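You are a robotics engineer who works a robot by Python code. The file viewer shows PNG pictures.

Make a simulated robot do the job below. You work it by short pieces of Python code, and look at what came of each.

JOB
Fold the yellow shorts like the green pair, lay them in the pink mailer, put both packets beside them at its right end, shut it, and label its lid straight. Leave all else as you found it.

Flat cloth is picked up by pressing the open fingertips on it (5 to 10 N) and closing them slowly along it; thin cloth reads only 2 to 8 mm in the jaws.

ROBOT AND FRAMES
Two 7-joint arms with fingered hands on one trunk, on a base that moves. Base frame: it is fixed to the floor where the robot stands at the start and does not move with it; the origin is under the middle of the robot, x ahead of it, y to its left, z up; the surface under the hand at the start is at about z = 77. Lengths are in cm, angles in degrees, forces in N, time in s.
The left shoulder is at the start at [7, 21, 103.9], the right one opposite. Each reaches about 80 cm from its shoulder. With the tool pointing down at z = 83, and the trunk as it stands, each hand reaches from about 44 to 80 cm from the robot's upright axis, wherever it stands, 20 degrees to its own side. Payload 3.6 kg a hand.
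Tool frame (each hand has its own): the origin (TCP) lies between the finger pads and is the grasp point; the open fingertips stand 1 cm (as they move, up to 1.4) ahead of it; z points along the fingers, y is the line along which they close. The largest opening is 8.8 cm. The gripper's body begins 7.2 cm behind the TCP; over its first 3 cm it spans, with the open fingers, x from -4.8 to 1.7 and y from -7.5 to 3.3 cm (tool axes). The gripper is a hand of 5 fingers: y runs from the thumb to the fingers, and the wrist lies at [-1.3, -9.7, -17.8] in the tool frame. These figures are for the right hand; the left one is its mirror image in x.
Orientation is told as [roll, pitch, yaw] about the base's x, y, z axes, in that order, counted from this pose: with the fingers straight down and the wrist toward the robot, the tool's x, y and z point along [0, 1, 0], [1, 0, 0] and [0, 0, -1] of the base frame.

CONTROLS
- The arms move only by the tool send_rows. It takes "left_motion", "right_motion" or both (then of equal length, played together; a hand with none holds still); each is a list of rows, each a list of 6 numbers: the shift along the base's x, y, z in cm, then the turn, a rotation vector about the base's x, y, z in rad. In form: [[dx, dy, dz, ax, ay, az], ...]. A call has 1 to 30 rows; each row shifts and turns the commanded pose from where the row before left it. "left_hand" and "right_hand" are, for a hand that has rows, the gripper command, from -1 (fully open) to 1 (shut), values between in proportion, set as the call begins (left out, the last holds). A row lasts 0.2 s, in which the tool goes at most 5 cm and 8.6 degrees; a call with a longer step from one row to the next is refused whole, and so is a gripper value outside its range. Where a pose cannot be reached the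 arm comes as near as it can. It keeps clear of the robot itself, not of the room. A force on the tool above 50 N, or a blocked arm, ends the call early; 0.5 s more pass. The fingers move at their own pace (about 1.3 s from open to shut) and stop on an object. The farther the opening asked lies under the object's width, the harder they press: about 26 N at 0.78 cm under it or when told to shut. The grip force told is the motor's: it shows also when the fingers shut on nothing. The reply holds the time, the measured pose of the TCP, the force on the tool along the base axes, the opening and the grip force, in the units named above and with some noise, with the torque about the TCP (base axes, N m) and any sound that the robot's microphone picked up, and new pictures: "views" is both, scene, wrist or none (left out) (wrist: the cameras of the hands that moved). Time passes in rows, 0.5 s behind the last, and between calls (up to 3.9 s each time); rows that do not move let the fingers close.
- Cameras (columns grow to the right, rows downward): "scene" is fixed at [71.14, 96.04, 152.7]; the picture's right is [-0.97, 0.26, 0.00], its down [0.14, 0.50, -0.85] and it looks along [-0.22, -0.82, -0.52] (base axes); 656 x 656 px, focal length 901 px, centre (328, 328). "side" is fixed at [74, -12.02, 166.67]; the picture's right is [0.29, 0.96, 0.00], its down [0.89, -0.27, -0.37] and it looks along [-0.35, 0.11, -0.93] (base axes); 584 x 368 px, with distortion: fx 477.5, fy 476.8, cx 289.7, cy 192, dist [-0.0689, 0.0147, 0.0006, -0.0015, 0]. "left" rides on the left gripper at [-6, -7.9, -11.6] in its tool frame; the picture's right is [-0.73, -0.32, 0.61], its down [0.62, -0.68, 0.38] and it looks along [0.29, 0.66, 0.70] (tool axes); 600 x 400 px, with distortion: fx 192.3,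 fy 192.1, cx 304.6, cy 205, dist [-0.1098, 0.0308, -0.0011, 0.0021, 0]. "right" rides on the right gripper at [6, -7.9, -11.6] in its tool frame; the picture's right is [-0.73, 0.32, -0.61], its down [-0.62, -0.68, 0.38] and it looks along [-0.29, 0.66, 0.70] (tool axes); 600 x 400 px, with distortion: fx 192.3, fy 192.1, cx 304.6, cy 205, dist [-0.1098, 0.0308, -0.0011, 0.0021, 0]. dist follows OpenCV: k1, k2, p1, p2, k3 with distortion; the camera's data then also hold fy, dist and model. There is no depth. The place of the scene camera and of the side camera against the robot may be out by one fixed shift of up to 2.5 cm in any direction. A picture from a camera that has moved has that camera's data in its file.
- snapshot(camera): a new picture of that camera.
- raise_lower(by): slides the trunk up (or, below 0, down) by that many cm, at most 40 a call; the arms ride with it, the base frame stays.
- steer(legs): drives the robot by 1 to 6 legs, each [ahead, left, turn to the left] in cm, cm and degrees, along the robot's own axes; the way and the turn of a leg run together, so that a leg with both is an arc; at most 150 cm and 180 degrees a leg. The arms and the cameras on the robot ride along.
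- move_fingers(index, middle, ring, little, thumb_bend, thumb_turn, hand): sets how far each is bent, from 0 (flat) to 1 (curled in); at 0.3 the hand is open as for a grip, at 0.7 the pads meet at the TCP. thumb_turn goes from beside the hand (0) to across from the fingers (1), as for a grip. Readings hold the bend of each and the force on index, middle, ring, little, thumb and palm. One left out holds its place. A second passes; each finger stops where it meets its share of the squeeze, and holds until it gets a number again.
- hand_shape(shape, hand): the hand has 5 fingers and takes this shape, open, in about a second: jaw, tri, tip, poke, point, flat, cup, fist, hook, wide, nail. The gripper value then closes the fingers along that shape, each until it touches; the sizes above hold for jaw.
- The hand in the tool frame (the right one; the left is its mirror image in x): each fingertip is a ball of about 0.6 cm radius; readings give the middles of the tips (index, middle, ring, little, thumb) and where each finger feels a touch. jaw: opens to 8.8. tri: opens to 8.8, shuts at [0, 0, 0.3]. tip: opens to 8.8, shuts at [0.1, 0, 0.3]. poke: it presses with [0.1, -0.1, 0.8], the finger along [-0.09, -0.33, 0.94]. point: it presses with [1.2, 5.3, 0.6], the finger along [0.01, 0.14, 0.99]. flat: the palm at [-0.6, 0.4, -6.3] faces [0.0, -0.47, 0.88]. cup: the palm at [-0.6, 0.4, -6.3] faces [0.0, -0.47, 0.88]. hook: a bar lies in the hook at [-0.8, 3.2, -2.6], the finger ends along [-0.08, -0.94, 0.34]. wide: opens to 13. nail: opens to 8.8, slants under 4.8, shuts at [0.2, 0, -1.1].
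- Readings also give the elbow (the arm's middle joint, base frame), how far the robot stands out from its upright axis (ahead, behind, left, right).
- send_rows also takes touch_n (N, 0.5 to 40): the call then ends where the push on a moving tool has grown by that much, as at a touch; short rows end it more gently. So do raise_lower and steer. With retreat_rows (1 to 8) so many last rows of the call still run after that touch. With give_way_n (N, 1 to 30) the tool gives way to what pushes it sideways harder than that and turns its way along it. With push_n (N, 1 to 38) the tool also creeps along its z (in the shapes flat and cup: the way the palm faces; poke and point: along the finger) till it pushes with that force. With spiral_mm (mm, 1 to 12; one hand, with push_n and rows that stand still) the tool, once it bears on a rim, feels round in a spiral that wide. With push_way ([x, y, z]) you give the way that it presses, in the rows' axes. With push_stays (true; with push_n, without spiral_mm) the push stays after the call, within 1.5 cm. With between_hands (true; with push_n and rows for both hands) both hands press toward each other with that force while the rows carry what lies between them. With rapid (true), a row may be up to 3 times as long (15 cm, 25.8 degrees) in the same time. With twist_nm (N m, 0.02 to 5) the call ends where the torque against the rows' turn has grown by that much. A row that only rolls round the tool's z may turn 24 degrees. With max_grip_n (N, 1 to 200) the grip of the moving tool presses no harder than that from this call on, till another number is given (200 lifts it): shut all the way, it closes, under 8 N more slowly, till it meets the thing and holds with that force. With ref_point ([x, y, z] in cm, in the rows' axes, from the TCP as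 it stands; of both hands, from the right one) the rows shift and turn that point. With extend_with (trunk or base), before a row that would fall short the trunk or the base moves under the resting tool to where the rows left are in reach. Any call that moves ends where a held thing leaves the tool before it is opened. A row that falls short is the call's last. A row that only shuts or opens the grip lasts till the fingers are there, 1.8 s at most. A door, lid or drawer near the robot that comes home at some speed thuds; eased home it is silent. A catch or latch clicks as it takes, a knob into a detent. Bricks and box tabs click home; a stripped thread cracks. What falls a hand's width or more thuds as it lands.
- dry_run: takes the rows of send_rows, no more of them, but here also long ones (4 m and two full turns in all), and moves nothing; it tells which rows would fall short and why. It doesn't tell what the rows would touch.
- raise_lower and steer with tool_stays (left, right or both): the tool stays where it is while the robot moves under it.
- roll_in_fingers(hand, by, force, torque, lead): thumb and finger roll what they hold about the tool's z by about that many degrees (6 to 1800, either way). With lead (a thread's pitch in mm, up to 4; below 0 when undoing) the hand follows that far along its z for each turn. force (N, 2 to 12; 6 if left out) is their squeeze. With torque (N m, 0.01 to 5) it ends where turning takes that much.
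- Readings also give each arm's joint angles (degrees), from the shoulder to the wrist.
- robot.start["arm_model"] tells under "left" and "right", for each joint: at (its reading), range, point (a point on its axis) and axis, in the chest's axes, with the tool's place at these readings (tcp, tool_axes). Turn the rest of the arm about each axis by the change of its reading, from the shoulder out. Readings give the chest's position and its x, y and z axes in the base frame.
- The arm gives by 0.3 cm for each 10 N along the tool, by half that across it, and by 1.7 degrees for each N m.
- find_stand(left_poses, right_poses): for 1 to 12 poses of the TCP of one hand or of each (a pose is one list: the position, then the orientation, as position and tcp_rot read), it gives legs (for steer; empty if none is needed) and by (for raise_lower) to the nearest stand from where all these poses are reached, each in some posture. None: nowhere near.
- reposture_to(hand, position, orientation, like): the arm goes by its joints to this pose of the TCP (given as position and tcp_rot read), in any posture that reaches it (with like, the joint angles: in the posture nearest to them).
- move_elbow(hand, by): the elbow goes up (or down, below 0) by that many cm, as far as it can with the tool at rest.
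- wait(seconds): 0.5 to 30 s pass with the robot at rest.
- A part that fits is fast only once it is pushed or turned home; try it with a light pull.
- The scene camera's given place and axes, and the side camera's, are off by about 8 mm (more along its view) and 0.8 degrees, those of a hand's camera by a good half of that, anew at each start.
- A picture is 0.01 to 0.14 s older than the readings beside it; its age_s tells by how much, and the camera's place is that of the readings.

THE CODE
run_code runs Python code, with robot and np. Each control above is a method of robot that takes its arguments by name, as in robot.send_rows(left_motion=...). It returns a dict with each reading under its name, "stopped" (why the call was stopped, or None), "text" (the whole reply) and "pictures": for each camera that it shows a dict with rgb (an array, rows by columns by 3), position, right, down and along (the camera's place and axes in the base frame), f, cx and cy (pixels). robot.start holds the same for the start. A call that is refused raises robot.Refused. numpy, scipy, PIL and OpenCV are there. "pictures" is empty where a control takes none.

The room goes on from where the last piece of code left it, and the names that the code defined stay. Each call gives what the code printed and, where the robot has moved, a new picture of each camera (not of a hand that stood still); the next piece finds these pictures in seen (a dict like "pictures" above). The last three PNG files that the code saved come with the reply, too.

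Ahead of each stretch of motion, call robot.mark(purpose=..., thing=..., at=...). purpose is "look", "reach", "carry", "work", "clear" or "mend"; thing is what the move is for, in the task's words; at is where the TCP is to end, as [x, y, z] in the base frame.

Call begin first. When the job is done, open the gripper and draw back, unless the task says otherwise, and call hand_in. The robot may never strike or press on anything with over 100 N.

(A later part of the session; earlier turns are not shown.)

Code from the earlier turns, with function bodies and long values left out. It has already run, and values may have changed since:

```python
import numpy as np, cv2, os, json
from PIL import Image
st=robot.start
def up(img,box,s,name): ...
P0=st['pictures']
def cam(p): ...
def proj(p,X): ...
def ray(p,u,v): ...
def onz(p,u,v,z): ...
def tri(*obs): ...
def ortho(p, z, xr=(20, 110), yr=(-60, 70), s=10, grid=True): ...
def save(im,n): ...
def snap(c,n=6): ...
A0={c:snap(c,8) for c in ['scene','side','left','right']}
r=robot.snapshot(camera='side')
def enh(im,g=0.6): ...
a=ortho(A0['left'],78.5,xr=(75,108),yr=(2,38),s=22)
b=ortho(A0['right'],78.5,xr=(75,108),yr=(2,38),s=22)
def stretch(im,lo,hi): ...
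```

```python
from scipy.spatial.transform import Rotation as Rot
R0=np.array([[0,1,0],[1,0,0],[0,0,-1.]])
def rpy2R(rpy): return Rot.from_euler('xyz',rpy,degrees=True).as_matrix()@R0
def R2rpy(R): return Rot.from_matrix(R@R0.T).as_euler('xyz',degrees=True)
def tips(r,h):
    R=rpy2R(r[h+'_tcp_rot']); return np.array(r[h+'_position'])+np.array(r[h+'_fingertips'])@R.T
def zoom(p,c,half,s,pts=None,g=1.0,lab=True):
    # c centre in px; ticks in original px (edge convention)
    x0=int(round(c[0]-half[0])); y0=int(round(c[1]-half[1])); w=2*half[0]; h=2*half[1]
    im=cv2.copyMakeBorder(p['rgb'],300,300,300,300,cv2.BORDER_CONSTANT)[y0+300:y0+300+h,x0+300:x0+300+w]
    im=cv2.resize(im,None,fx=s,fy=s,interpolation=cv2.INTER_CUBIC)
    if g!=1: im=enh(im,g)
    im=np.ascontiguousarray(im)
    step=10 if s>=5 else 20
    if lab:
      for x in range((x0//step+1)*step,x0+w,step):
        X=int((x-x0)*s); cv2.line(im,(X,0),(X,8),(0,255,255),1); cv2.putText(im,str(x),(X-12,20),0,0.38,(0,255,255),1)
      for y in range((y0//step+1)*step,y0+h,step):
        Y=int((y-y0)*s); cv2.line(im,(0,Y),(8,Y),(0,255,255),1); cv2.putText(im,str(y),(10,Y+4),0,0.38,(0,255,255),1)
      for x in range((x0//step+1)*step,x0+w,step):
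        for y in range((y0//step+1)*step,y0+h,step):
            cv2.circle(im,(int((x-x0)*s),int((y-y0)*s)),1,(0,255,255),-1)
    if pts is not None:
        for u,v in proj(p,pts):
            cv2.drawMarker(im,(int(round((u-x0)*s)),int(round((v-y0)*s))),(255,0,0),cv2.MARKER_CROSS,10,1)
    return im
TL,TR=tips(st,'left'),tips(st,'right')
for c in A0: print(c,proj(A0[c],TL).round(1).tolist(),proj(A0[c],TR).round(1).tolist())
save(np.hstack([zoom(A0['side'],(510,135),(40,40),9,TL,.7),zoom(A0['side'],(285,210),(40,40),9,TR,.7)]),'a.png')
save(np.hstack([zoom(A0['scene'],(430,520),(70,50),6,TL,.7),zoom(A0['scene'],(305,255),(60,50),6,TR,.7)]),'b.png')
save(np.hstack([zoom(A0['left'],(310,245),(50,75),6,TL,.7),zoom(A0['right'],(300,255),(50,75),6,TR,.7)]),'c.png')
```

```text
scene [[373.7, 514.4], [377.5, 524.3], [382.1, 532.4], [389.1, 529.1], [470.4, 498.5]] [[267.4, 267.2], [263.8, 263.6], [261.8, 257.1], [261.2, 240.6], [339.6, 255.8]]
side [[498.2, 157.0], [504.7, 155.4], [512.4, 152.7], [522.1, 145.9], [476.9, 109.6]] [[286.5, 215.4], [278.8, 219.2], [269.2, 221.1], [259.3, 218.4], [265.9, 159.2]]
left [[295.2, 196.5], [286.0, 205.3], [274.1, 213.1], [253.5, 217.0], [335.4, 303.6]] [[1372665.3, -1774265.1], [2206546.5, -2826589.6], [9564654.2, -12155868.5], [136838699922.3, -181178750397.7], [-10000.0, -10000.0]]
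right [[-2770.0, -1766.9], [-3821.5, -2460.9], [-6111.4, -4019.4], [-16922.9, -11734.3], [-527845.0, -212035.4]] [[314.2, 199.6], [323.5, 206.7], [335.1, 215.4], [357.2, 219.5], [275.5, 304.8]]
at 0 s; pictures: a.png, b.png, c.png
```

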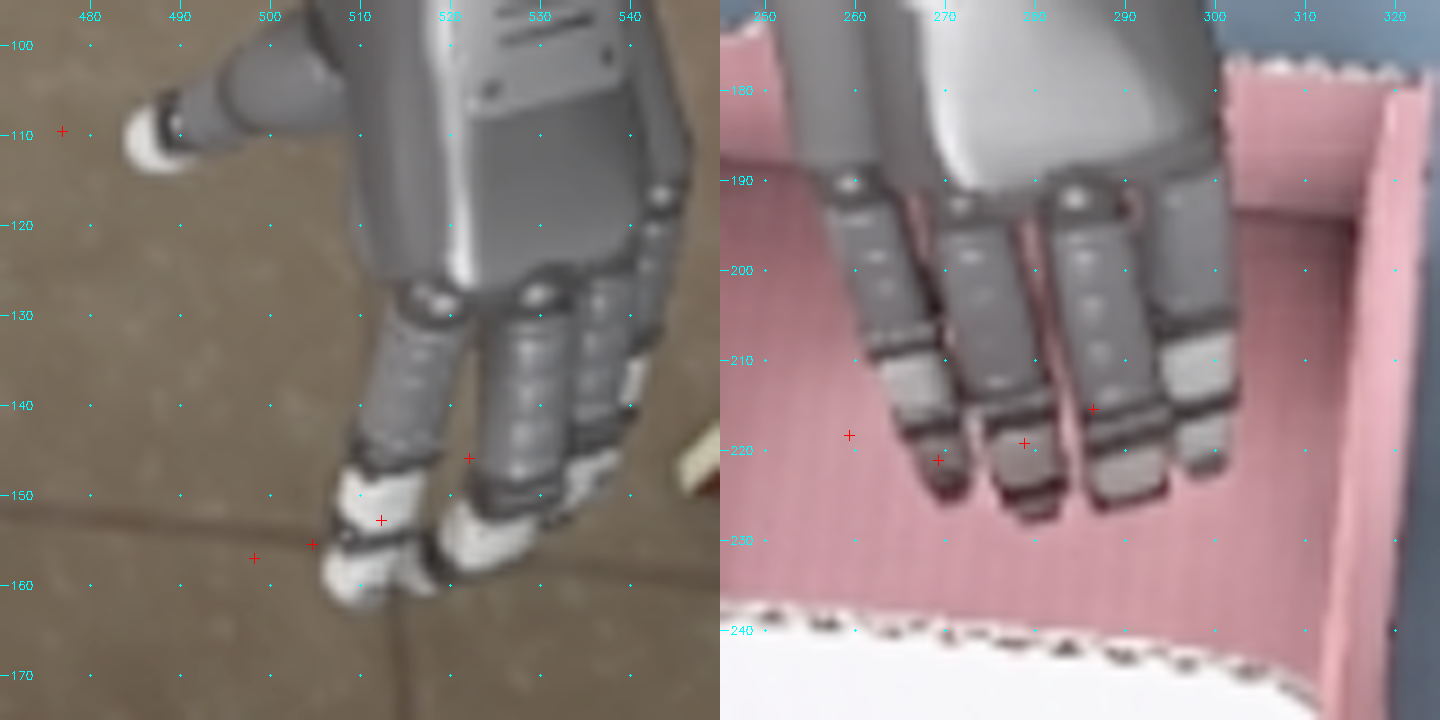

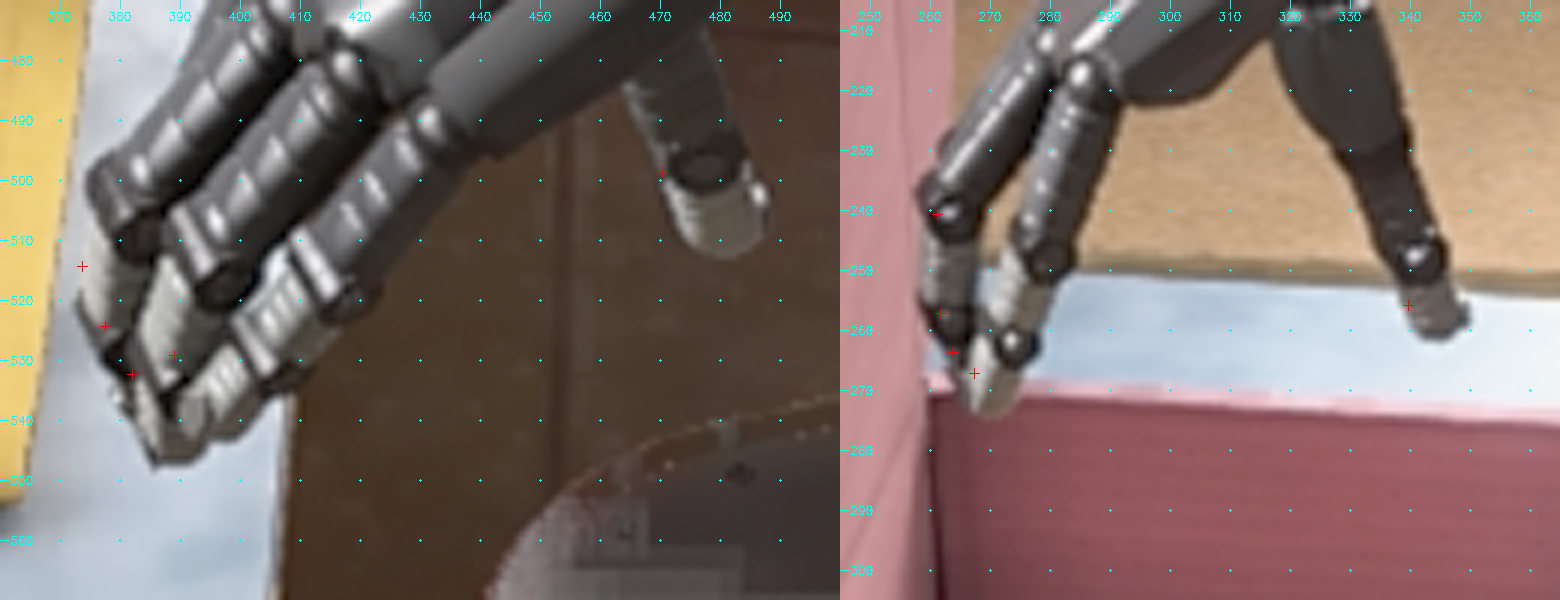

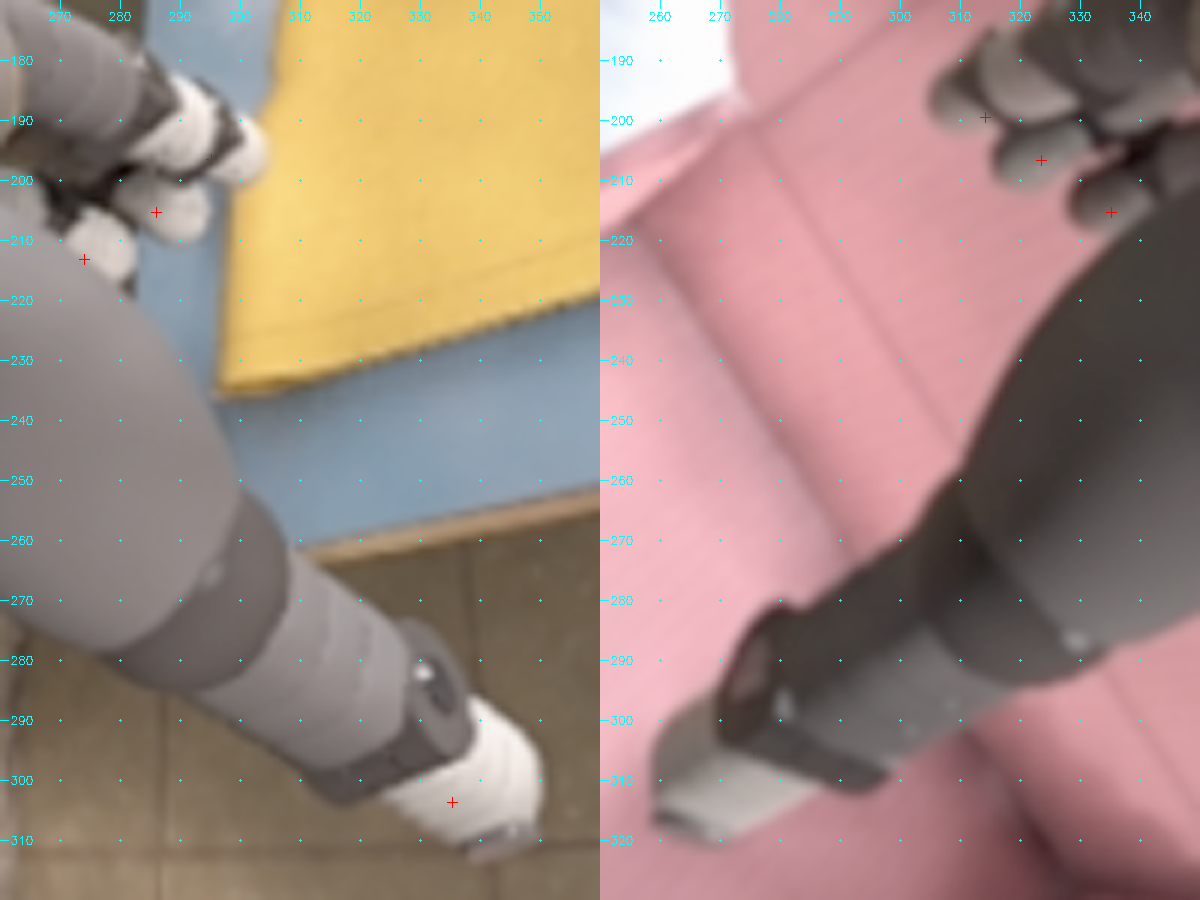

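```python
obs={
'A':{'side':(892/2.5,465/2.5),'scene':(752/2,919/2),'right':(229/2.5,592/2.5)},
'B':{'side':(1087/2.5,487/2.5),'scene':(727/2,1107/2),'right':(20/2.5,317/2.5),'left':(1051/2.5,497/2.5)},
'C':{'side':(1149/2.5,493/2.5),'scene':(717/2,1177/2),'left':(959/2.5,526/2.5)},
'D':{'side':(1345/2.5,510/2.5),'left':(742/2.5,588/2.5)},
'E':{'side':(1120/2.5,619/2.5),'scene':(538/2,1127/2),'right':(303/2.5,288/2.5),'left':(965/2.5,377/2.5)},
'F':{'side':(970/2.5,816/2.5),'scene':(318/2,960/2),'right':(585/2.5,371/2.5),'left':(1050/2.5,155/2.5)},
'G':{'side':(1277/2.5,843/2.5),'scene':(196/2,1243/2),'right':(464/2.5,167/2.5),'left':(802/2.5,297/2.5)},
'H':{'side':(1120/2.5,793/2.5),'scene':(310/2,1103/2),'right':(493/2.5,272/2.5),'left':(921/2.5,261/2.5)},
'bFL':{'side':(810/2.5,446/2.5),'scene':(735/2,765/2),'right':(335/2.5,662/2.5)},
'bFR':{'side':(413/2.5,408/2.5),'scene':(772/2,549/2)},
'bBL':{'side':(780/2.5,742/2.5),'scene':(428/2,741/2),'right':(683/2.5,490/2.5)},
'tFR':{'side':(196/2.5,352/2.5),'scene':(863/2,517/2)},
'fL':{'side':(908/2.5,675/2.5),'scene':(380/2,558/2),'right':(797/2.5,230/2.5)},
'fR':{'side':(169/2.5,599/2.5),'scene':(523/2,310/2)},
'lidL':{'side':(783/2.5,652/2.5),'scene':(409/2,459/2),'right':(937/2.5,313/2.5)},
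}
def tiles(items,half=12,s=7,ncol=8):
    T=[]
    for name,p,(u,v) in items:
        x0=int(round(u))-half; y0=int(round(v))-half
        im=cv2.copyMakeBorder(p['rgb'],50,50,50,50,cv2.BORDER_CONSTANT)[y0+50:y0+50+2*half,x0+50:x0+50+2*half]
        im=np.ascontiguousarray(cv2.resize(im,None,fx=s,fy=s,interpolation=cv2.INTER_CUBIC))
        cv2.drawMarker(im,(int((u-x0)*s),int((v-y0)*s)),(255,0,0),cv2.MARKER_CROSS,9,1)
        cv2.putText(im,name,(2,12),0,0.42,(0,255,255),1); im[-1]=0; im[:,-1]=0; T.append(im)
    while len(T)%ncol: T.append(np.zeros_like(T[0]))
    return np.vstack([np.hstack(T[i:i+ncol]) for i in range(0,len(T),ncol)])
save(tiles([(k+' '+c,A0[c],uv) for k,o in obs.items() for c,uv in o.items()]),'a.png')
```

```text
at 0 s; pictures: a.png
```

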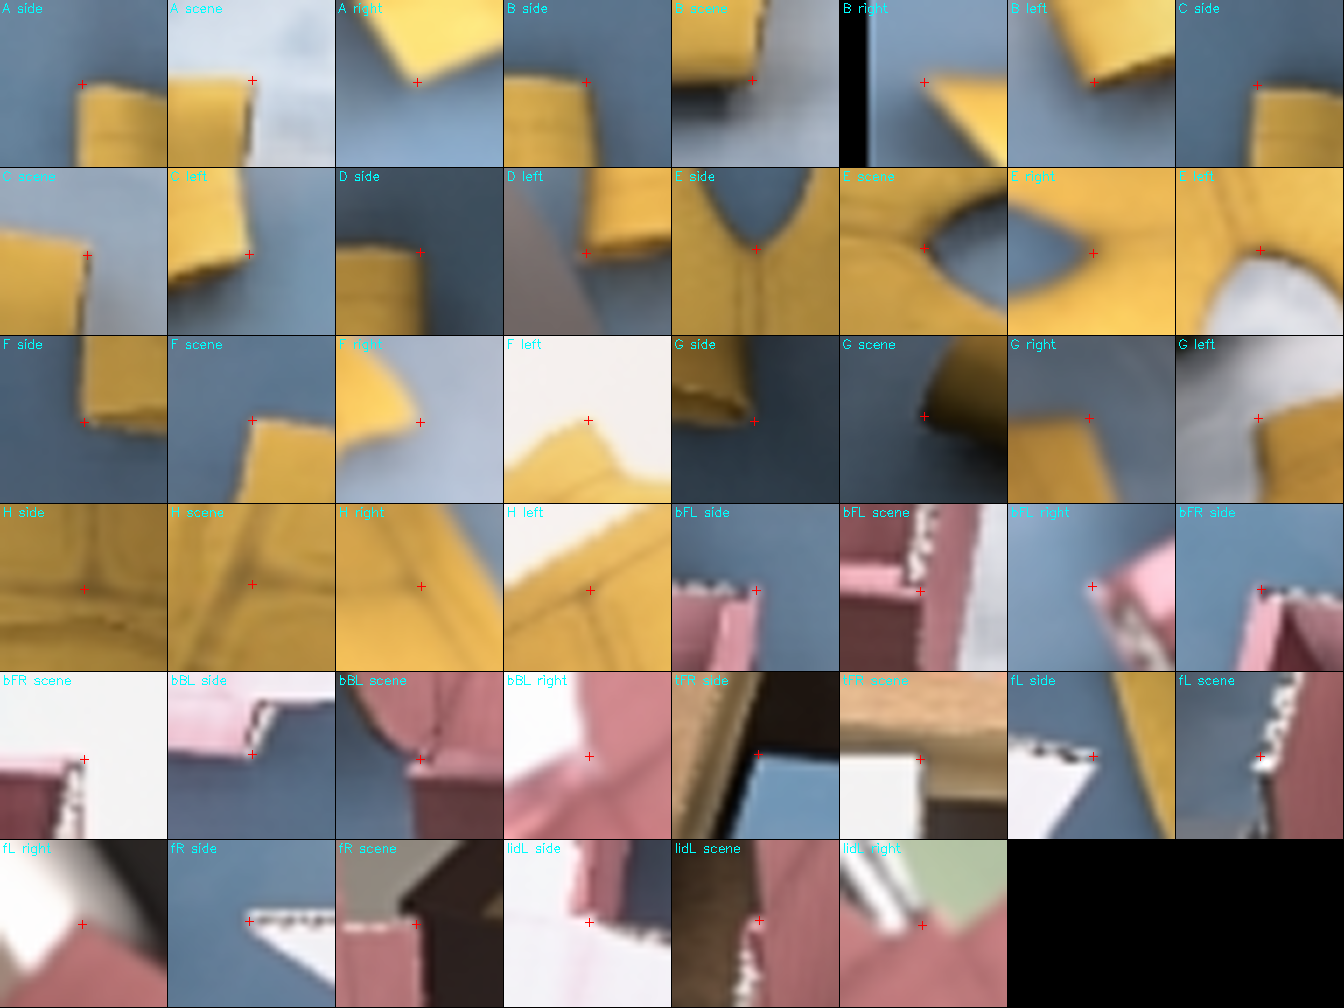

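```python
from scipy.optimize import least_squares
obs['C']['scene']=(358.8,586.8); obs['H']['side']=(449,317.5); obs['H']['scene']=(154,550.8); obs['H']['left']=(367.8,104.6); obs['tFR']['scene']=(431.5,258); obs['fL']['scene']=(191,280.7)
obs['bBL']['scene']=(212.5,372); obs['bBL']['side']=(311.5,297.2); del obs['bBL']['right']
def tipsv(r,h,ext=0.25):
    R=rpy2R(r[h+'_tcp_rot']); return np.array(r[h+'_position'])+(np.array(r[h+'_fingertips'])+[0,0,ext])@R.T
TLv,TRv=tipsv(st,'left'),tipsv(st,'right')
anch=[('side',TLv[4],(487.5,110.5)),('side',TLv[0],(510,158.5)),('side',TRv[0],(298.5,219)),('side',TRv[1],(290.3,222.5)),('side',TRv[2],(280,224.5)),('side',TRv[3],(270,222)),
('scene',TLv[4],(480,506.5)),('scene',TRv[4],(344.7,257)),('scene',TRv[0],(270.5,270)),('scene',TLv[2],(389.5,542)),
('left',TLv[0],(299,195.5)),('left',TLv[1],(289.5,205.5)),('left',TLv[2],(277.5,213)),('left',TLv[4],(342,303)),
('right',TRv[0],(310,197)),('right',TRv[1],(320.5,206)),('right',TRv[2],(333,213)),('right',TRv[4],(268,310))]
def adj(p,x):
    # x: shift (camera axes, cm), rotvec (camera axes, deg)
    C,R,K,d=cam(p); q=dict(p)
    q['position']=C+R.T@x[:3]; R2=Rot.from_rotvec(np.radians(x[3:6])).as_matrix()@R
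    q['right'],q['down'],q['along']=R2; return q
cams=['side','scene','left','right']
names=list(obs)
X0=np.array([tri(*[(A0[c],*uv) for c,uv in obs[k].items()])[0] for k in names])
def res(x):
    cs={c:adj(A0[c],x[6*i:6*i+6]) for i,c in enumerate(cams)}
    X=x[24:].reshape(-1,3); r=[]
    for j,k in enumerate(names):
        for c,uv in obs[k].items():
            r+=list((proj(cs[c],X[j])[0]-uv)/(1.0 if k.startswith(('b','t','f','l','H')) else 1.6))
    for c,P,uv in anch: r+=list((proj(cs[c],P)[0]-uv)/(1.5 if c in('side','scene') else 3))
    for i,c in enumerate(cams):
        s=(1.5,0.6) if i<2 else (0.3,0.4)
        r+=list(x[6*i:6*i+3]/s[0])+list(x[6*i+3:6*i+6]/s[1])
    return np.array(r)
sol=least_squares(res,np.r_[np.zeros(24),X0.ravel()],loss='soft_l1')
CAL={c:sol.x[6*i:6*i+6] for i,c in enumerate(cams)}
for c in cams: print(c,CAL[c].round(2),(adj(A0[c],CAL[c])['position']-A0[c]['position']).round(2))
XX=dict(zip(names,sol.x[24:].reshape(-1,3)))
B0={c:adj(A0[c],CAL[c]) for c in cams}
for k in names: print(k,XX[k].round(2),[ (proj(B0[c],XX[k])[0]-uv).round(1).tolist() for c,uv in obs[k].items()])
for c,P,uv in anch: print(c,(proj(B0[c],P)[0]-uv).round(1))
d=XX['bFL']-XX['bFR']; print(np.degrees(np.arctan2(-d[0],d[1])),np.linalg.norm(d),np.linalg.norm(XX['bBL']-XX['bFL']))
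a=onz(B0['side'],1388/2.5,467/2.5,XX['tFR'][2]); d=a-XX['tFR']; print(a,np.degrees(np.arctan2(-d[0],d[1])),np.linalg.norm(d))
```

```text
side [-1.88 -0.18  1.66 -0.13 -0.22 -0.11] [-1.29 -1.58 -1.47]
scene [-0.21 -0.83  1.94  0.34  0.22 -0.34] [-0.34 -2.07 -0.31]
left [-0.2   0.14  0.01  0.04 -0.07 -0.33] [-0.03  0.23  0.06]
right [ 0.16  0.12  0.63  0.2  -0.37  0.23] [ 0.38 -0.37 -0.38]
A [42.24  9.8  77.74] [[-0.5, 0.8], [0.4, -0.1], [-0.2, -0.3]]
B [48.38 24.44 77.37] [[0.5, 0.2], [0.5, -0.6], [0.4, -0.2], [-0.1, 1.1]]
C [50.35 28.96 77.33] [[0.2, 0.5], [-0.0, -0.3], [0.0, 0.5]]
D [56.39 43.28 77.92] [[-0.3, 0.1], [-0.3, 0.1]]
E [58.94 22.57 76.83] [[-0.7, -0.1], [-0.1, -0.4], [0.3, -0.1], [-0.6, 1.0]]
F [69.37  6.2  77.57] [[0.5, 0.1], [-0.0, 0.5], [-0.1, -0.3], [1.0, -0.7]]
G [77.84 26.59 77.87] [[0.1, -0.3], [-0.8, -0.9], [-0.7, 1.0], [-0.5, 2.2]]
H [71.21 17.52 77.12] [[0.3, -0.1], [-0.3, 0.1], [-0.8, 0.3], [0.4, -0.6]]
bFL [41.39  2.9  84.84] [[0.6, -0.3], [0.0, 0.1], [0.3, 0.2]]
bFR [ 29.84 -24.52  84.78] [[0.0, 0.0], [0.0, -0.0]]
bBL [60.47 -5.82 84.24] [[-0.3, -4.7], [-1.3, 0.2]]
tFR [ 15.06 -42.22  76.82] [[0.0, 0.2], [0.1, -0.1]]
fL [ 62.4    0.12 101.59] [[-0.0, 0.9], [0.6, -0.2], [-0.1, -0.1]]
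fR [ 46.3  -37.79 101.45] [[0.0, 0.1], [0.1, -0.1]]
lidL [ 59.7   -6.26 104.67] [[0.0, -0.4], [-0.1, 1.7], [0.9, -0.0]]
side [0.3 0.2]
side [0.  0.2]
side [-1.  -0.2]
side [-0.7  0.2]
side [-0.1  0.2]
side [ 0.1 -0. ]
scene [-0.1 -0.2]
scene [-0.2  0.2]
scene [ 0.6 -0.6]
scene [0.6 0.1]
left [-0.3  0.5]
left [ 0.  -0.7]
left [ 0.1 -0.4]
left [-1.2 -1.9]
right [-0.2  1.5]
right [-1.1 -0.1]
right [-1.7  1.8]
right [-0.3 -2.8]
-22.85265627728404 29.751307091602484 20.98988685703251
[53.86420602 49.4069972  76.82196966] -22.954031774759304 99.50306487690831
at 0 s; pictures: none, as the robot has not moved
```

```python
TH=-22.9
RT=Rot.from_euler('z',TH,degrees=True).as_matrix()   # table -> base
def T2B(p): return np.array(p,float)@RT.T
def B2T(p): return np.array(p,float)@RT
def camT(p,c):
    q=adj(p,CAL[c])
    for k in ['position','right','down','along']: q[k]=B2T(q[k])
    return q
def S(c,n=4): return camT(snap(c,n),c)
def ortho(p,z,xr=(20,90),yr=(-40,75),s=10,grid=True,step=5):
    xs=xr[1]-(np.arange(int((xr[1]-xr[0])*s))+.5)/s; ys=yr[1]-(np.arange(int((yr[1]-yr[0])*s))+.5)/s
    X,Y=np.meshgrid(xs,ys,indexing='ij')
    uv=(proj(p,np.stack([X.ravel(),Y.ravel(),np.full(X.size,z)],1))-0.5).astype(np.float32)
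    im=cv2.remap(p['rgb'],uv[:,0].reshape(X.shape),uv[:,1].reshape(X.shape),cv2.INTER_CUBIC)
    if grid:
        ov=im.copy()
        for x in range(int(np.ceil(xr[0]/step)*step),int(xr[1])+1,step):
            r=int(round((xr[1]-x)*s)); cv2.line(ov,(0,r),(im.shape[1],r),(255,255,255),1)
        for y in range(int(np.ceil(yr[0]/step)*step),int(yr[1])+1,step):
            c=int(round((yr[1]-y)*s)); cv2.line(ov,(c,0),(c,im.shape[0]),(255,255,255),1)
        im=cv2.addWeighted(im,0.78,ov,0.22,0)
        for x in range(int(np.ceil(xr[0]/step)*step),int(xr[1])+1,step): cv2.putText(im,str(x),(2,int(round((xr[1]-x)*s))-2),0,0.45,(255,60,60),1)
        for y in range(int(np.ceil(yr[0]/step)*step),int(yr[1])+1,step): cv2.putText(im,str(y),(int(round((yr[1]-y)*s))+2,12),0,0.45,(255,60,60),1)
    return im
C0={c:camT(A0[c],c) for c in cams}
for k in names: print(k,B2T(XX[k]).round(1))
save(ortho(C0['side'],77.3,xr=(25,80),yr=(-37,72),s=14),'a.png')
save(ortho(C0['scene'],77.0,xr=(25,90),yr=(-37,72),s=14),'b.png')
save(np.hstack([zoom(A0['scene'],(150,350),(65,75),7,None,.7)]),'c.png')
```

```text
A [35.1 25.5 77.7]
B [35.1 41.3 77.4]
C [35.1 46.3 77.3]
D [35.1 61.8 77.9]
E [45.5 43.7 76.8]
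F [61.5 32.7 77.6]
G [61.4 54.8 77.9]
H [58.8 43.9 77.1]
bFL [37.  18.8 84.8]
bFR [ 37.  -11.   84.8]
bBL [58.  18.2 84.2]
tFR [ 30.3 -33.   76.8]
fL [ 57.4  24.4 101.6]
fR [ 57.4 -16.8 101.5]
lidL [ 57.4  17.5 104.7]
at 0 s; pictures: a.png, b.png, c.png
```

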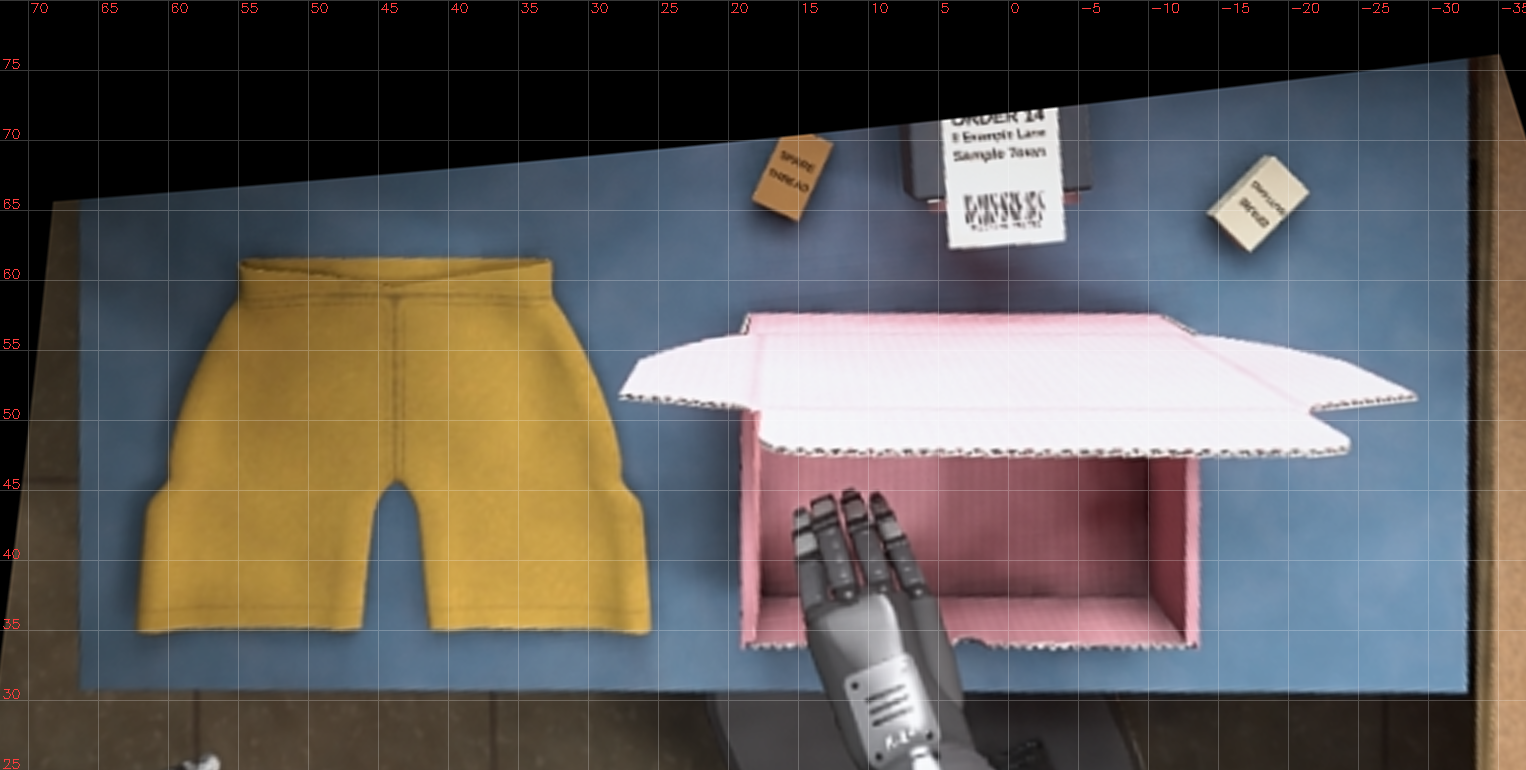

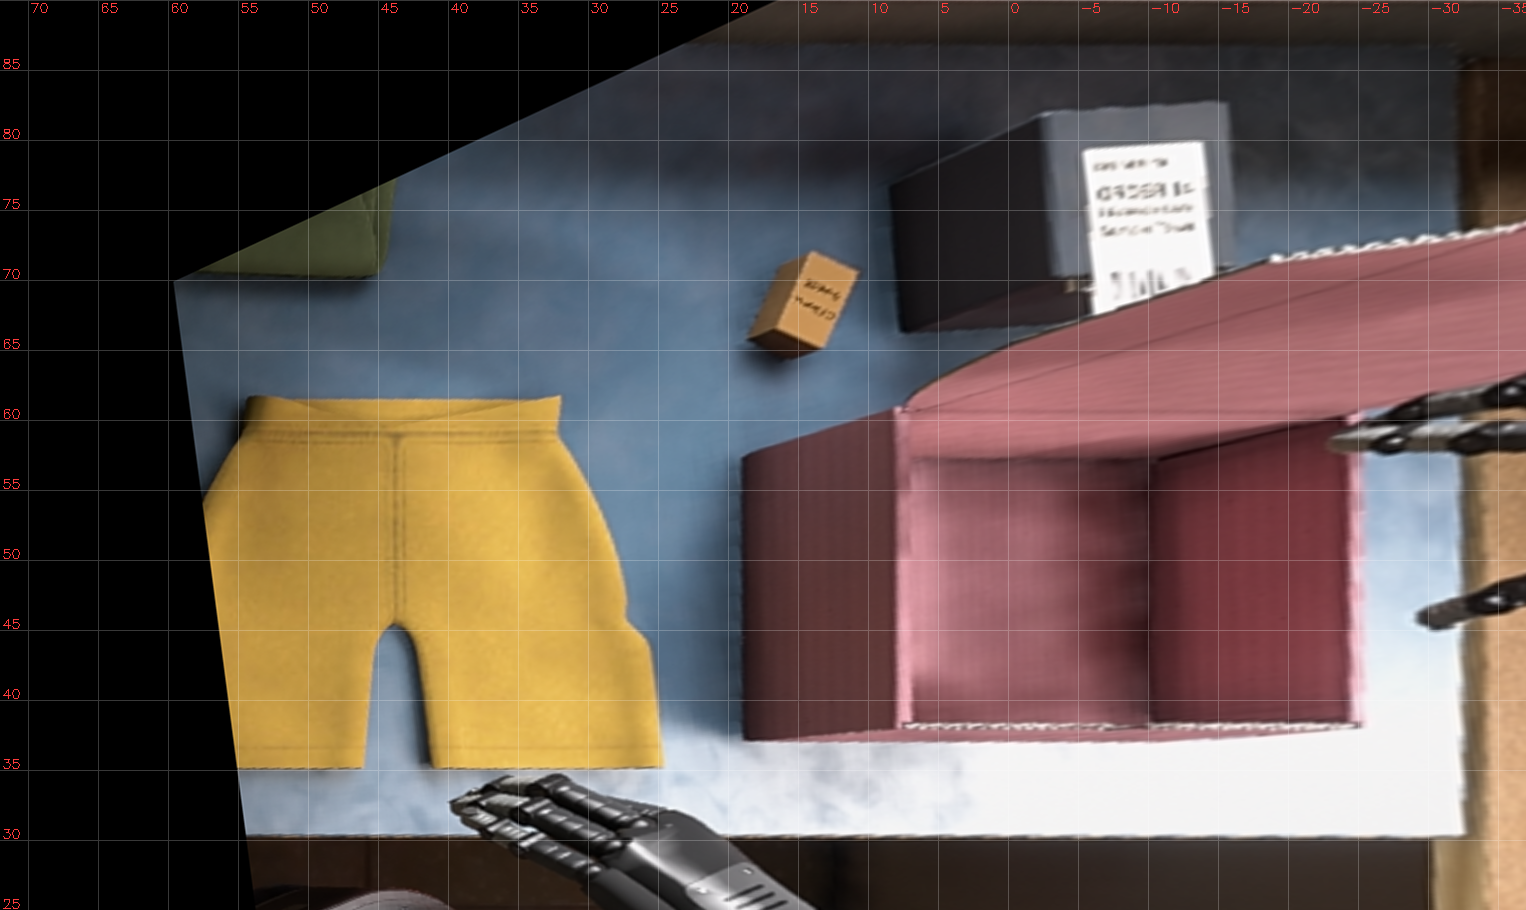

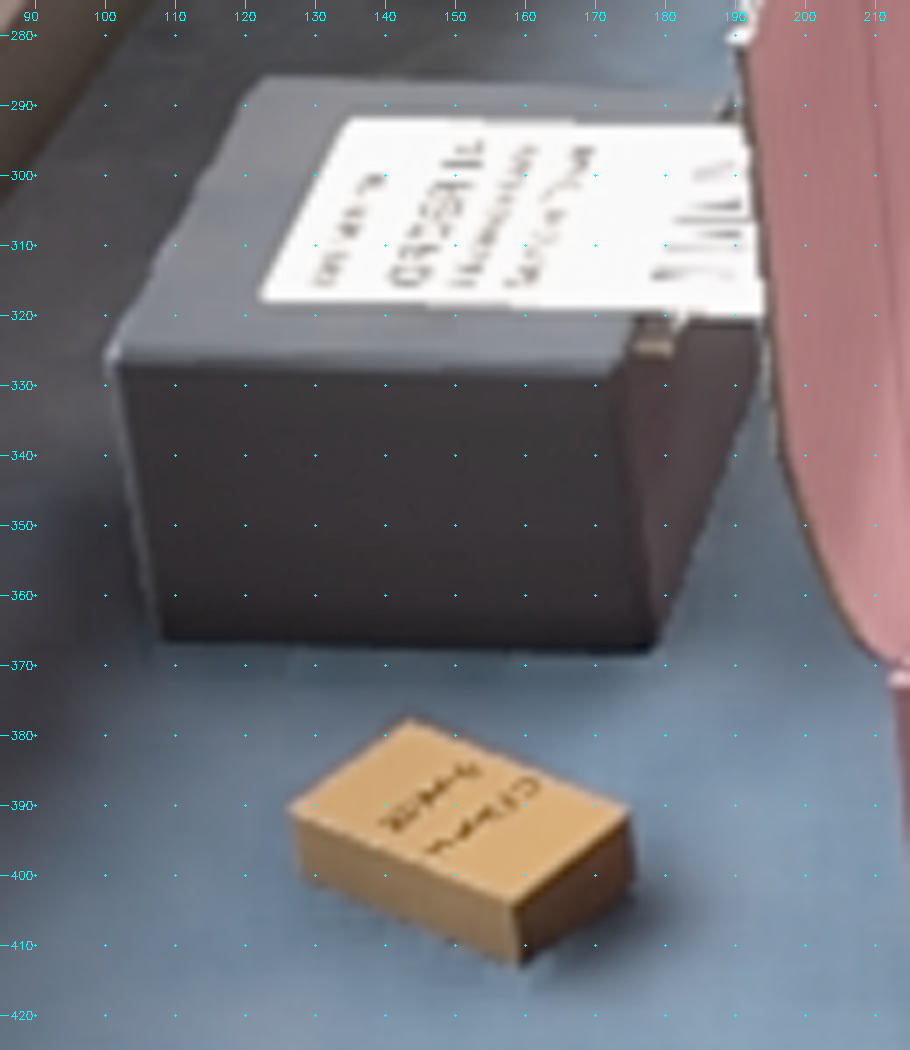

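```python
save(np.hstack([enh(ortho(C0['side'],0,xr=(-70,90),yr=(-50,130),s=4.3,step=10),.7),enh(ortho(C0['left'],0,xr=(-70,90),yr=(-50,130),s=4.3,step=10),.7)]),'a.png')
save(np.hstack([enh(ortho(C0['scene'],0,xr=(-70,90),yr=(-50,130),s=4.3,step=10),.7),enh(ortho(C0['right'],0,xr=(-70,90),yr=(-50,130),s=4.3,step=10),.7)]),'b.png')
save(np.hstack([zoom(A0['side'],(544,90),(45,90),5,None,.7),zoom(A0['left'],(300,330),(110,90),5,None,.7)]),'c.png')
```

```text
at 0 s; pictures: a.png, b.png, c.png
```

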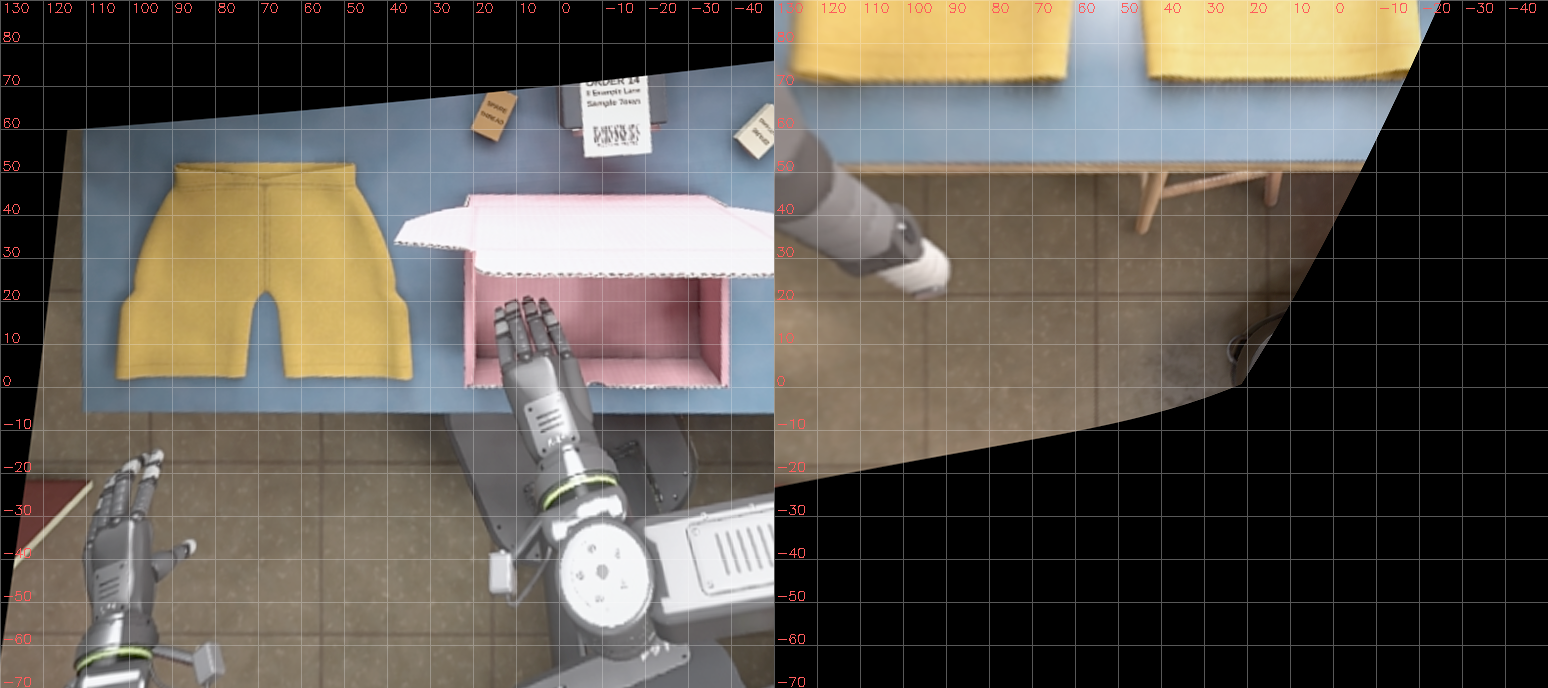

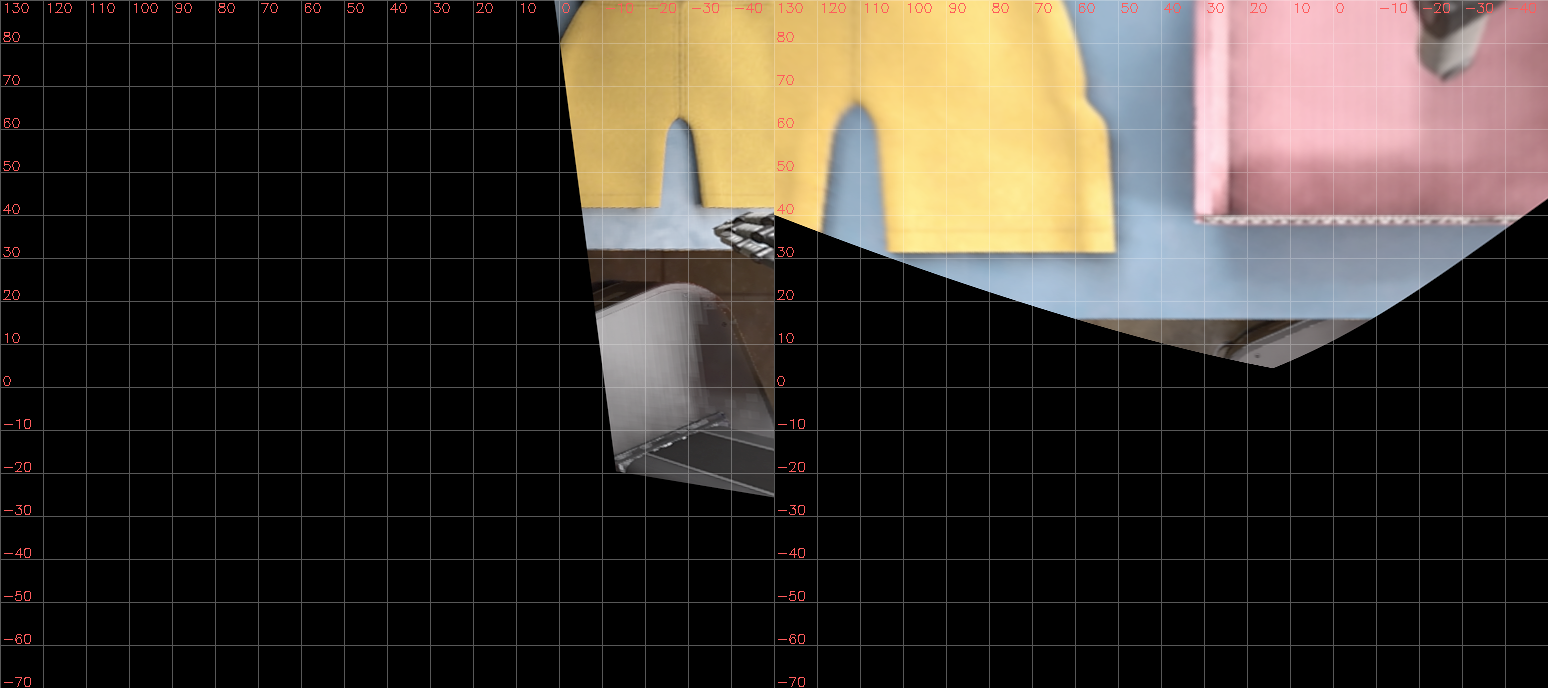

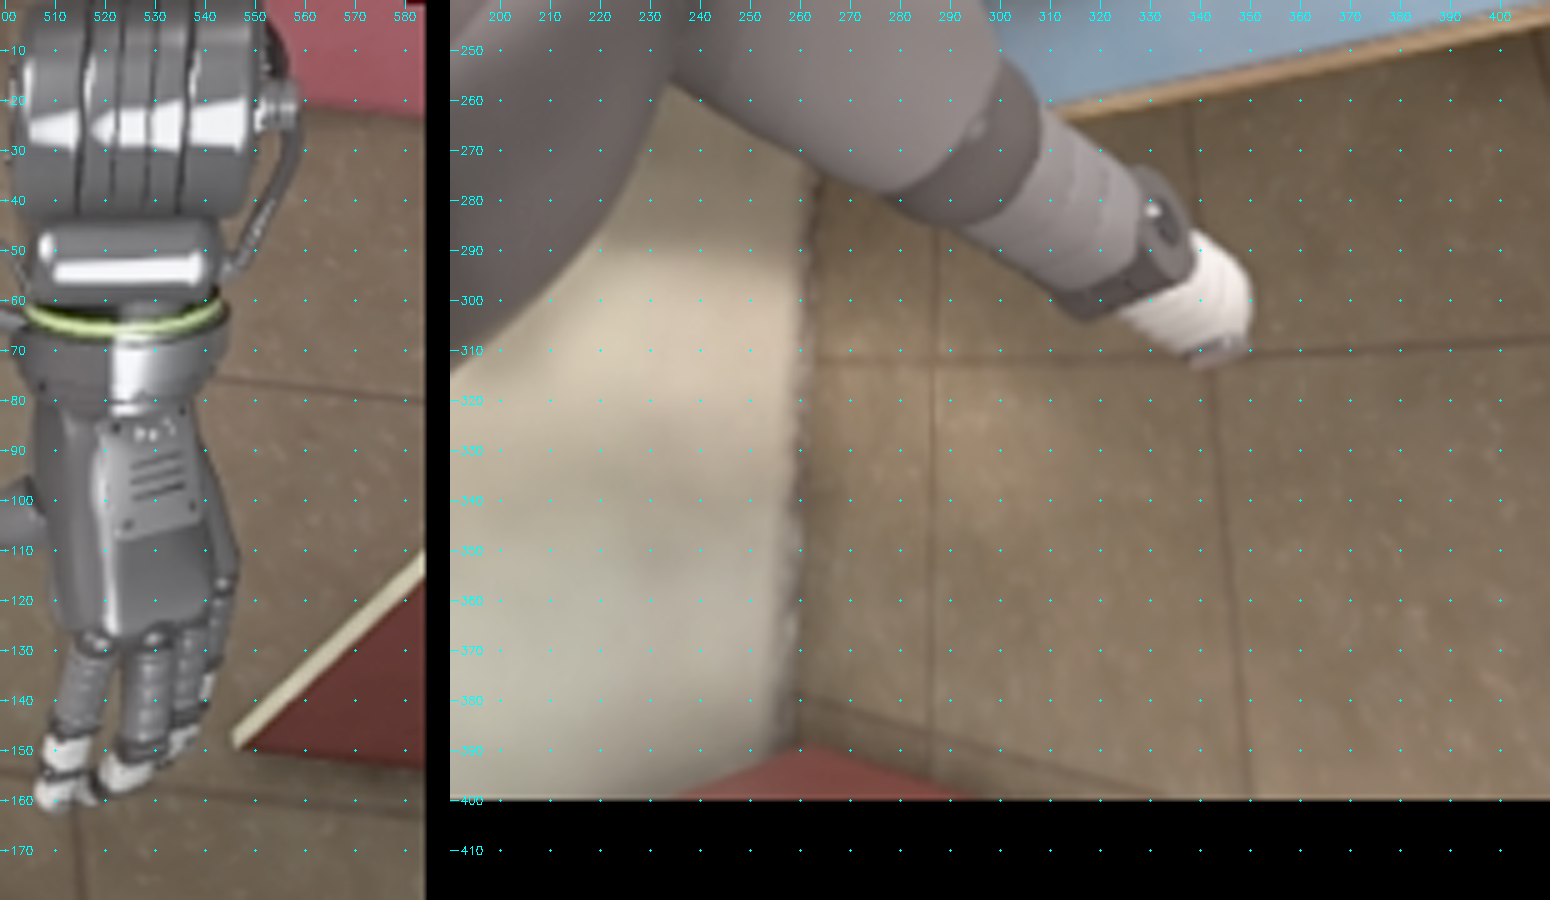

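```python
AM=st['arm_model']
def rot(a,t):
    a=np.asarray(a,float); K=np.array([[0,-a[2],a[1]],[a[2],0,-a[0]],[-a[1],a[0],0]]); return np.eye(3)+np.sin(t)*K+(1-np.cos(t))*K@K
MM={}
for h in ['left','right']:
    m=AM[h]; ax=np.array(m['axis']); ax/=np.linalg.norm(ax,axis=1)[:,None]
    Rt=np.array(m['tool_axes']).T; U,_,Vt=np.linalg.svd(Rt); Rt=U@Vt
    pt=np.array(m['point'])
    MM[h]=dict(ax=ax,pt=pt,at=np.array(m['at']),rg=np.array(m['range']),tcp=np.array(m['tcp']),Rt=Rt,S=pt[1],E=pt[3],W=pt[5],wt=Rt.T@(pt[5]-np.array(m['tcp'])))
    print(h,MM[h]['wt'].round(2),(Rt.T@ax[6]).round(3))
def fk(h,q):
    m=MM[h]; R=np.eye(3); t=np.zeros(3); P=[]
    for i in range(7):
        P.append(R@m['pt'][i]+t)
        Ri=rot(m['ax'][i],np.radians(q[i]-m['at'][i])); t=R@(m['pt'][i]-Ri@m['pt'][i])+t; R=R@Ri
    return R@m['tcp']+t,R@m['Rt'],np.array(P)
def pk1(a,p,q):
    p=p-a*(a@p); q=q-a*(a@q); return np.arctan2(a@np.cross(p,q),p@q)
def pk2(a1,a2,p,q):
    c=a1@a2; al=(c*(a2@p)-a1@q)/(c*c-1); be=(c*(a1@q)-a2@p)/(c*c-1); n=np.cross(a1,a2)
    g2=(p@p-al*al-be*be-2*al*be*c)/(n@n)
    if g2<0: return []
    out=[]
    for g in (np.sqrt(g2),-np.sqrt(g2)):
        z=al*a1+be*a2+g*n; out.append((pk1(a1,z,q),pk1(a2,p,z)))
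    return out
def dec3(ax,R):
    out=[]
    for t1,t2 in pk2(ax[0],ax[1],ax[2],R@ax[2]):
        R3=(rot(ax[0],t1)@rot(ax[1],t2)).T@R; v=np.cross(ax[2],ax[1]); out.append(np.degrees([t1,t2,pk1(ax[2],v,R3@v)]))
    return out
def wrap(a): return (a+180)%360-180
for h in MM:
    m=MM[h]; qs=np.linspace(14,150,400)
    m['q4']=qs; m['d4']=np.array([np.linalg.norm(m['E']+rot(m['ax'][3],np.radians(q-m['at'][3]))@(m['W']-m['E'])-m['S']) for q in qs])
    k=np.argmax(m['d4']); m['q4']=qs[k:]; m['d4']=m['d4'][k:]
print(MM['left']['q4'][0],MM['left']['d4'][[0,-1]])
def iks(h,p,R,sw=np.arange(-20,150,10)):
    # p,R in chest frame; swivel 0 = elbow down, 90 = elbow out
    m=MM[h]; W=p+R@m['wt']; d=np.linalg.norm(W-m['S'])
    if d>m['d4'][0] or d<m['d4'][-1]: return []
    q4=np.interp(d,m['d4'][::-1],m['q4'][::-1]); R4=rot(m['ax'][3],np.radians(q4-m['at'][3]))
    w0=m['E']+R4@(m['W']-m['E'])-m['S']; w0/=np.linalg.norm(w0); e0=m['E']-m['S']; e0=e0-w0*(w0@e0); e0/=np.linalg.norm(e0)
    F0=np.c_[w0,e0,np.cross(w0,e0)]; w=(W-m['S'])/d; dn=np.array([0,0,-1.]); dn=dn-w*(w@dn); dn/=np.linalg.norm(dn); o=np.cross(w,dn)*(1 if h=='left' else -1)
    out=[]
    for s in sw:
        e=np.cos(np.radians(s))*dn+np.sin(np.radians(s))*o; R3=np.c_[w,e,np.cross(w,e)]@F0.T
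        R7=(R3@R4).T@R@m['Rt'].T; best=None
        for a in dec3(m['ax'][:3],R3):
            for b in dec3(m['ax'][4:],R7):
                q=wrap(np.r_[a+m['at'][:3],q4,b+m['at'][4:]]); mg=np.min(np.minimum(q-m['rg'][:,0],m['rg'][:,1]-q))
                out.append((s,mg,q,m['S']+R3@(m['E']-m['S']),W))
    return out
def RTool(yaw=0,pitch=0,roll=0):
    # in table axes: first pitch about the hand's own lateral axis (+ = fingers point more forward), then yaw, then roll about table u
    return Rot.from_euler('x',roll,degrees=True).as_matrix()@Rot.from_euler('z',yaw,degrees=True).as_matrix()@Rot.from_euler('y',-pitch,degrees=True).as_matrix()@R0
def tochest(stand,p,R):
    u,v,hd,z=stand; Rz=Rot.from_euler('z',hd,degrees=True).as_matrix()
    return Rz.T@(np.array(p,float)-[u,v,z]),Rz.T@R
def fromchest(stand,p):
    u,v,hd,z=stand; return Rot.from_euler('z',hd,degrees=True).as_matrix()@p+[u,v,z]
for h in MM:
    p,R=tochest((0.17,0.17,0,103.94),st[h+'_position'],rpy2R(st[h+'_tcp_rot']))
    for s,mg,q,E,W in iks(h,p,R):
        if mg>-3: print(h,s,round(mg,1),q.round(),(E+[0,0,104]).round())
```

```text
left [  1.27  -9.69 -17.78] [ 0.    -0.602 -0.799]
right [ -1.26  -9.69 -17.78] [0.    0.602 0.799]
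14.0 [60.05962607 21.15058434]
left 70 -1.6 [ 23.  76.  -6. 126.  68. -83.  37.] [12. 51. 98.]
left 70 -1.6 [  23.   76.   -6.  126. -112.   83. -143.] [12. 51. 98.]
left 80 6.9 [ 38.  85. -25. 126.  71. -74.  40.] [ 11.  51. 103.]
left 80 6.9 [  38.   85.  -25.  126. -109.   74. -140.] [ 11.  51. 103.]
left 90 15.6 [-18.  95.  26. 126.  74. -65.  43.] [ 10.  51. 107.]
left 90 15.6 [ -18.   95.   26.  126. -106.   65. -137.] [ 10.  51. 107.]
left 100 17.6 [ -2. 103.   6. 126.  77. -57.  46.] [ 10.  51. 111.]
left 100 17.6 [  -2.  103.    6.  126. -103.   57. -134.] [ 10.  51. 111.]
left 110 17.6 [ -1. 112.  -0. 126.  80. -48.  48.] [ 10.  49. 115.]
left 110 17.6 [  -1.  112.   -0.  126. -100.   48. -132.] [ 10.  49. 115.]
left 120 17.6 [ -2. 121.  -4. 126.  83. -39.  50.] [ 10.  47. 119.]
left 120 17.6 [  -2.  121.   -4.  126.  -97.   39. -130.] [ 10.  47. 119.]
left 130 17.6 [ -4. 129.  -8. 126.  86. -30.  51.] [ 11.  45. 123.]
left 130 17.6 [  -4.  129.   -8.  126.  -94.   30. -129.] [ 11.  45. 123.]
left 140 9.0 [ -6. 138. -11. 126.  89. -20.  53.] [ 12.  42. 126.]
left 140 9.0 [  -6.  138.  -11.  126.  -91.   20. -127.] [ 12.  42. 126.]
right 110 1.9 [ 124.   34. -102.  119.   81.  -79.   86.] [ 30. -36. 119.]
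right 110 1.9 [ 124.   34. -102.  119.  -99.   79.  -94.] [ 30. -36. 119.]
right 110 0.9 [-56. 146.  78. 119.  81. -79.  86.] [ 30. -36. 119.]
right 110 0.9 [-56. 146.  78. 119. -99.  79. -94.] [ 30. -36. 119.]
right 120 10.6 [ 133.   31. -113.  119.   86.  -70.   87.] [ 28. -35. 122.]
right 120 10.6 [ 133.   31. -113.  119.  -94.   70.  -93.] [ 28. -35. 122.]
right 120 -1.6 [-47. 149.  67. 119.  86. -70.  87.] [ 28. -35. 122.]
right 120 -1.6 [-47. 149.  67. 119. -94.  70. -93.] [ 28. -35. 122.]
right 130 19.4 [ 142.   27. -122.  119.   90.  -62.   87.] [ 25. -33. 125.]
right 130 19.4 [ 142.   27. -122.  119.  -90.   62.  -93.] [ 25. -33. 125.]
right 140 16.0 [ 149.   22. -131.  119.   95.  -53.   87.] [ 23. -31. 128.]
right 140 16.0 [ 149.   22. -131.  119.  -85.   53.  -93.] [ 23. -31. 128.]
at 0 s; pictures: none, as the robot has not moved
```

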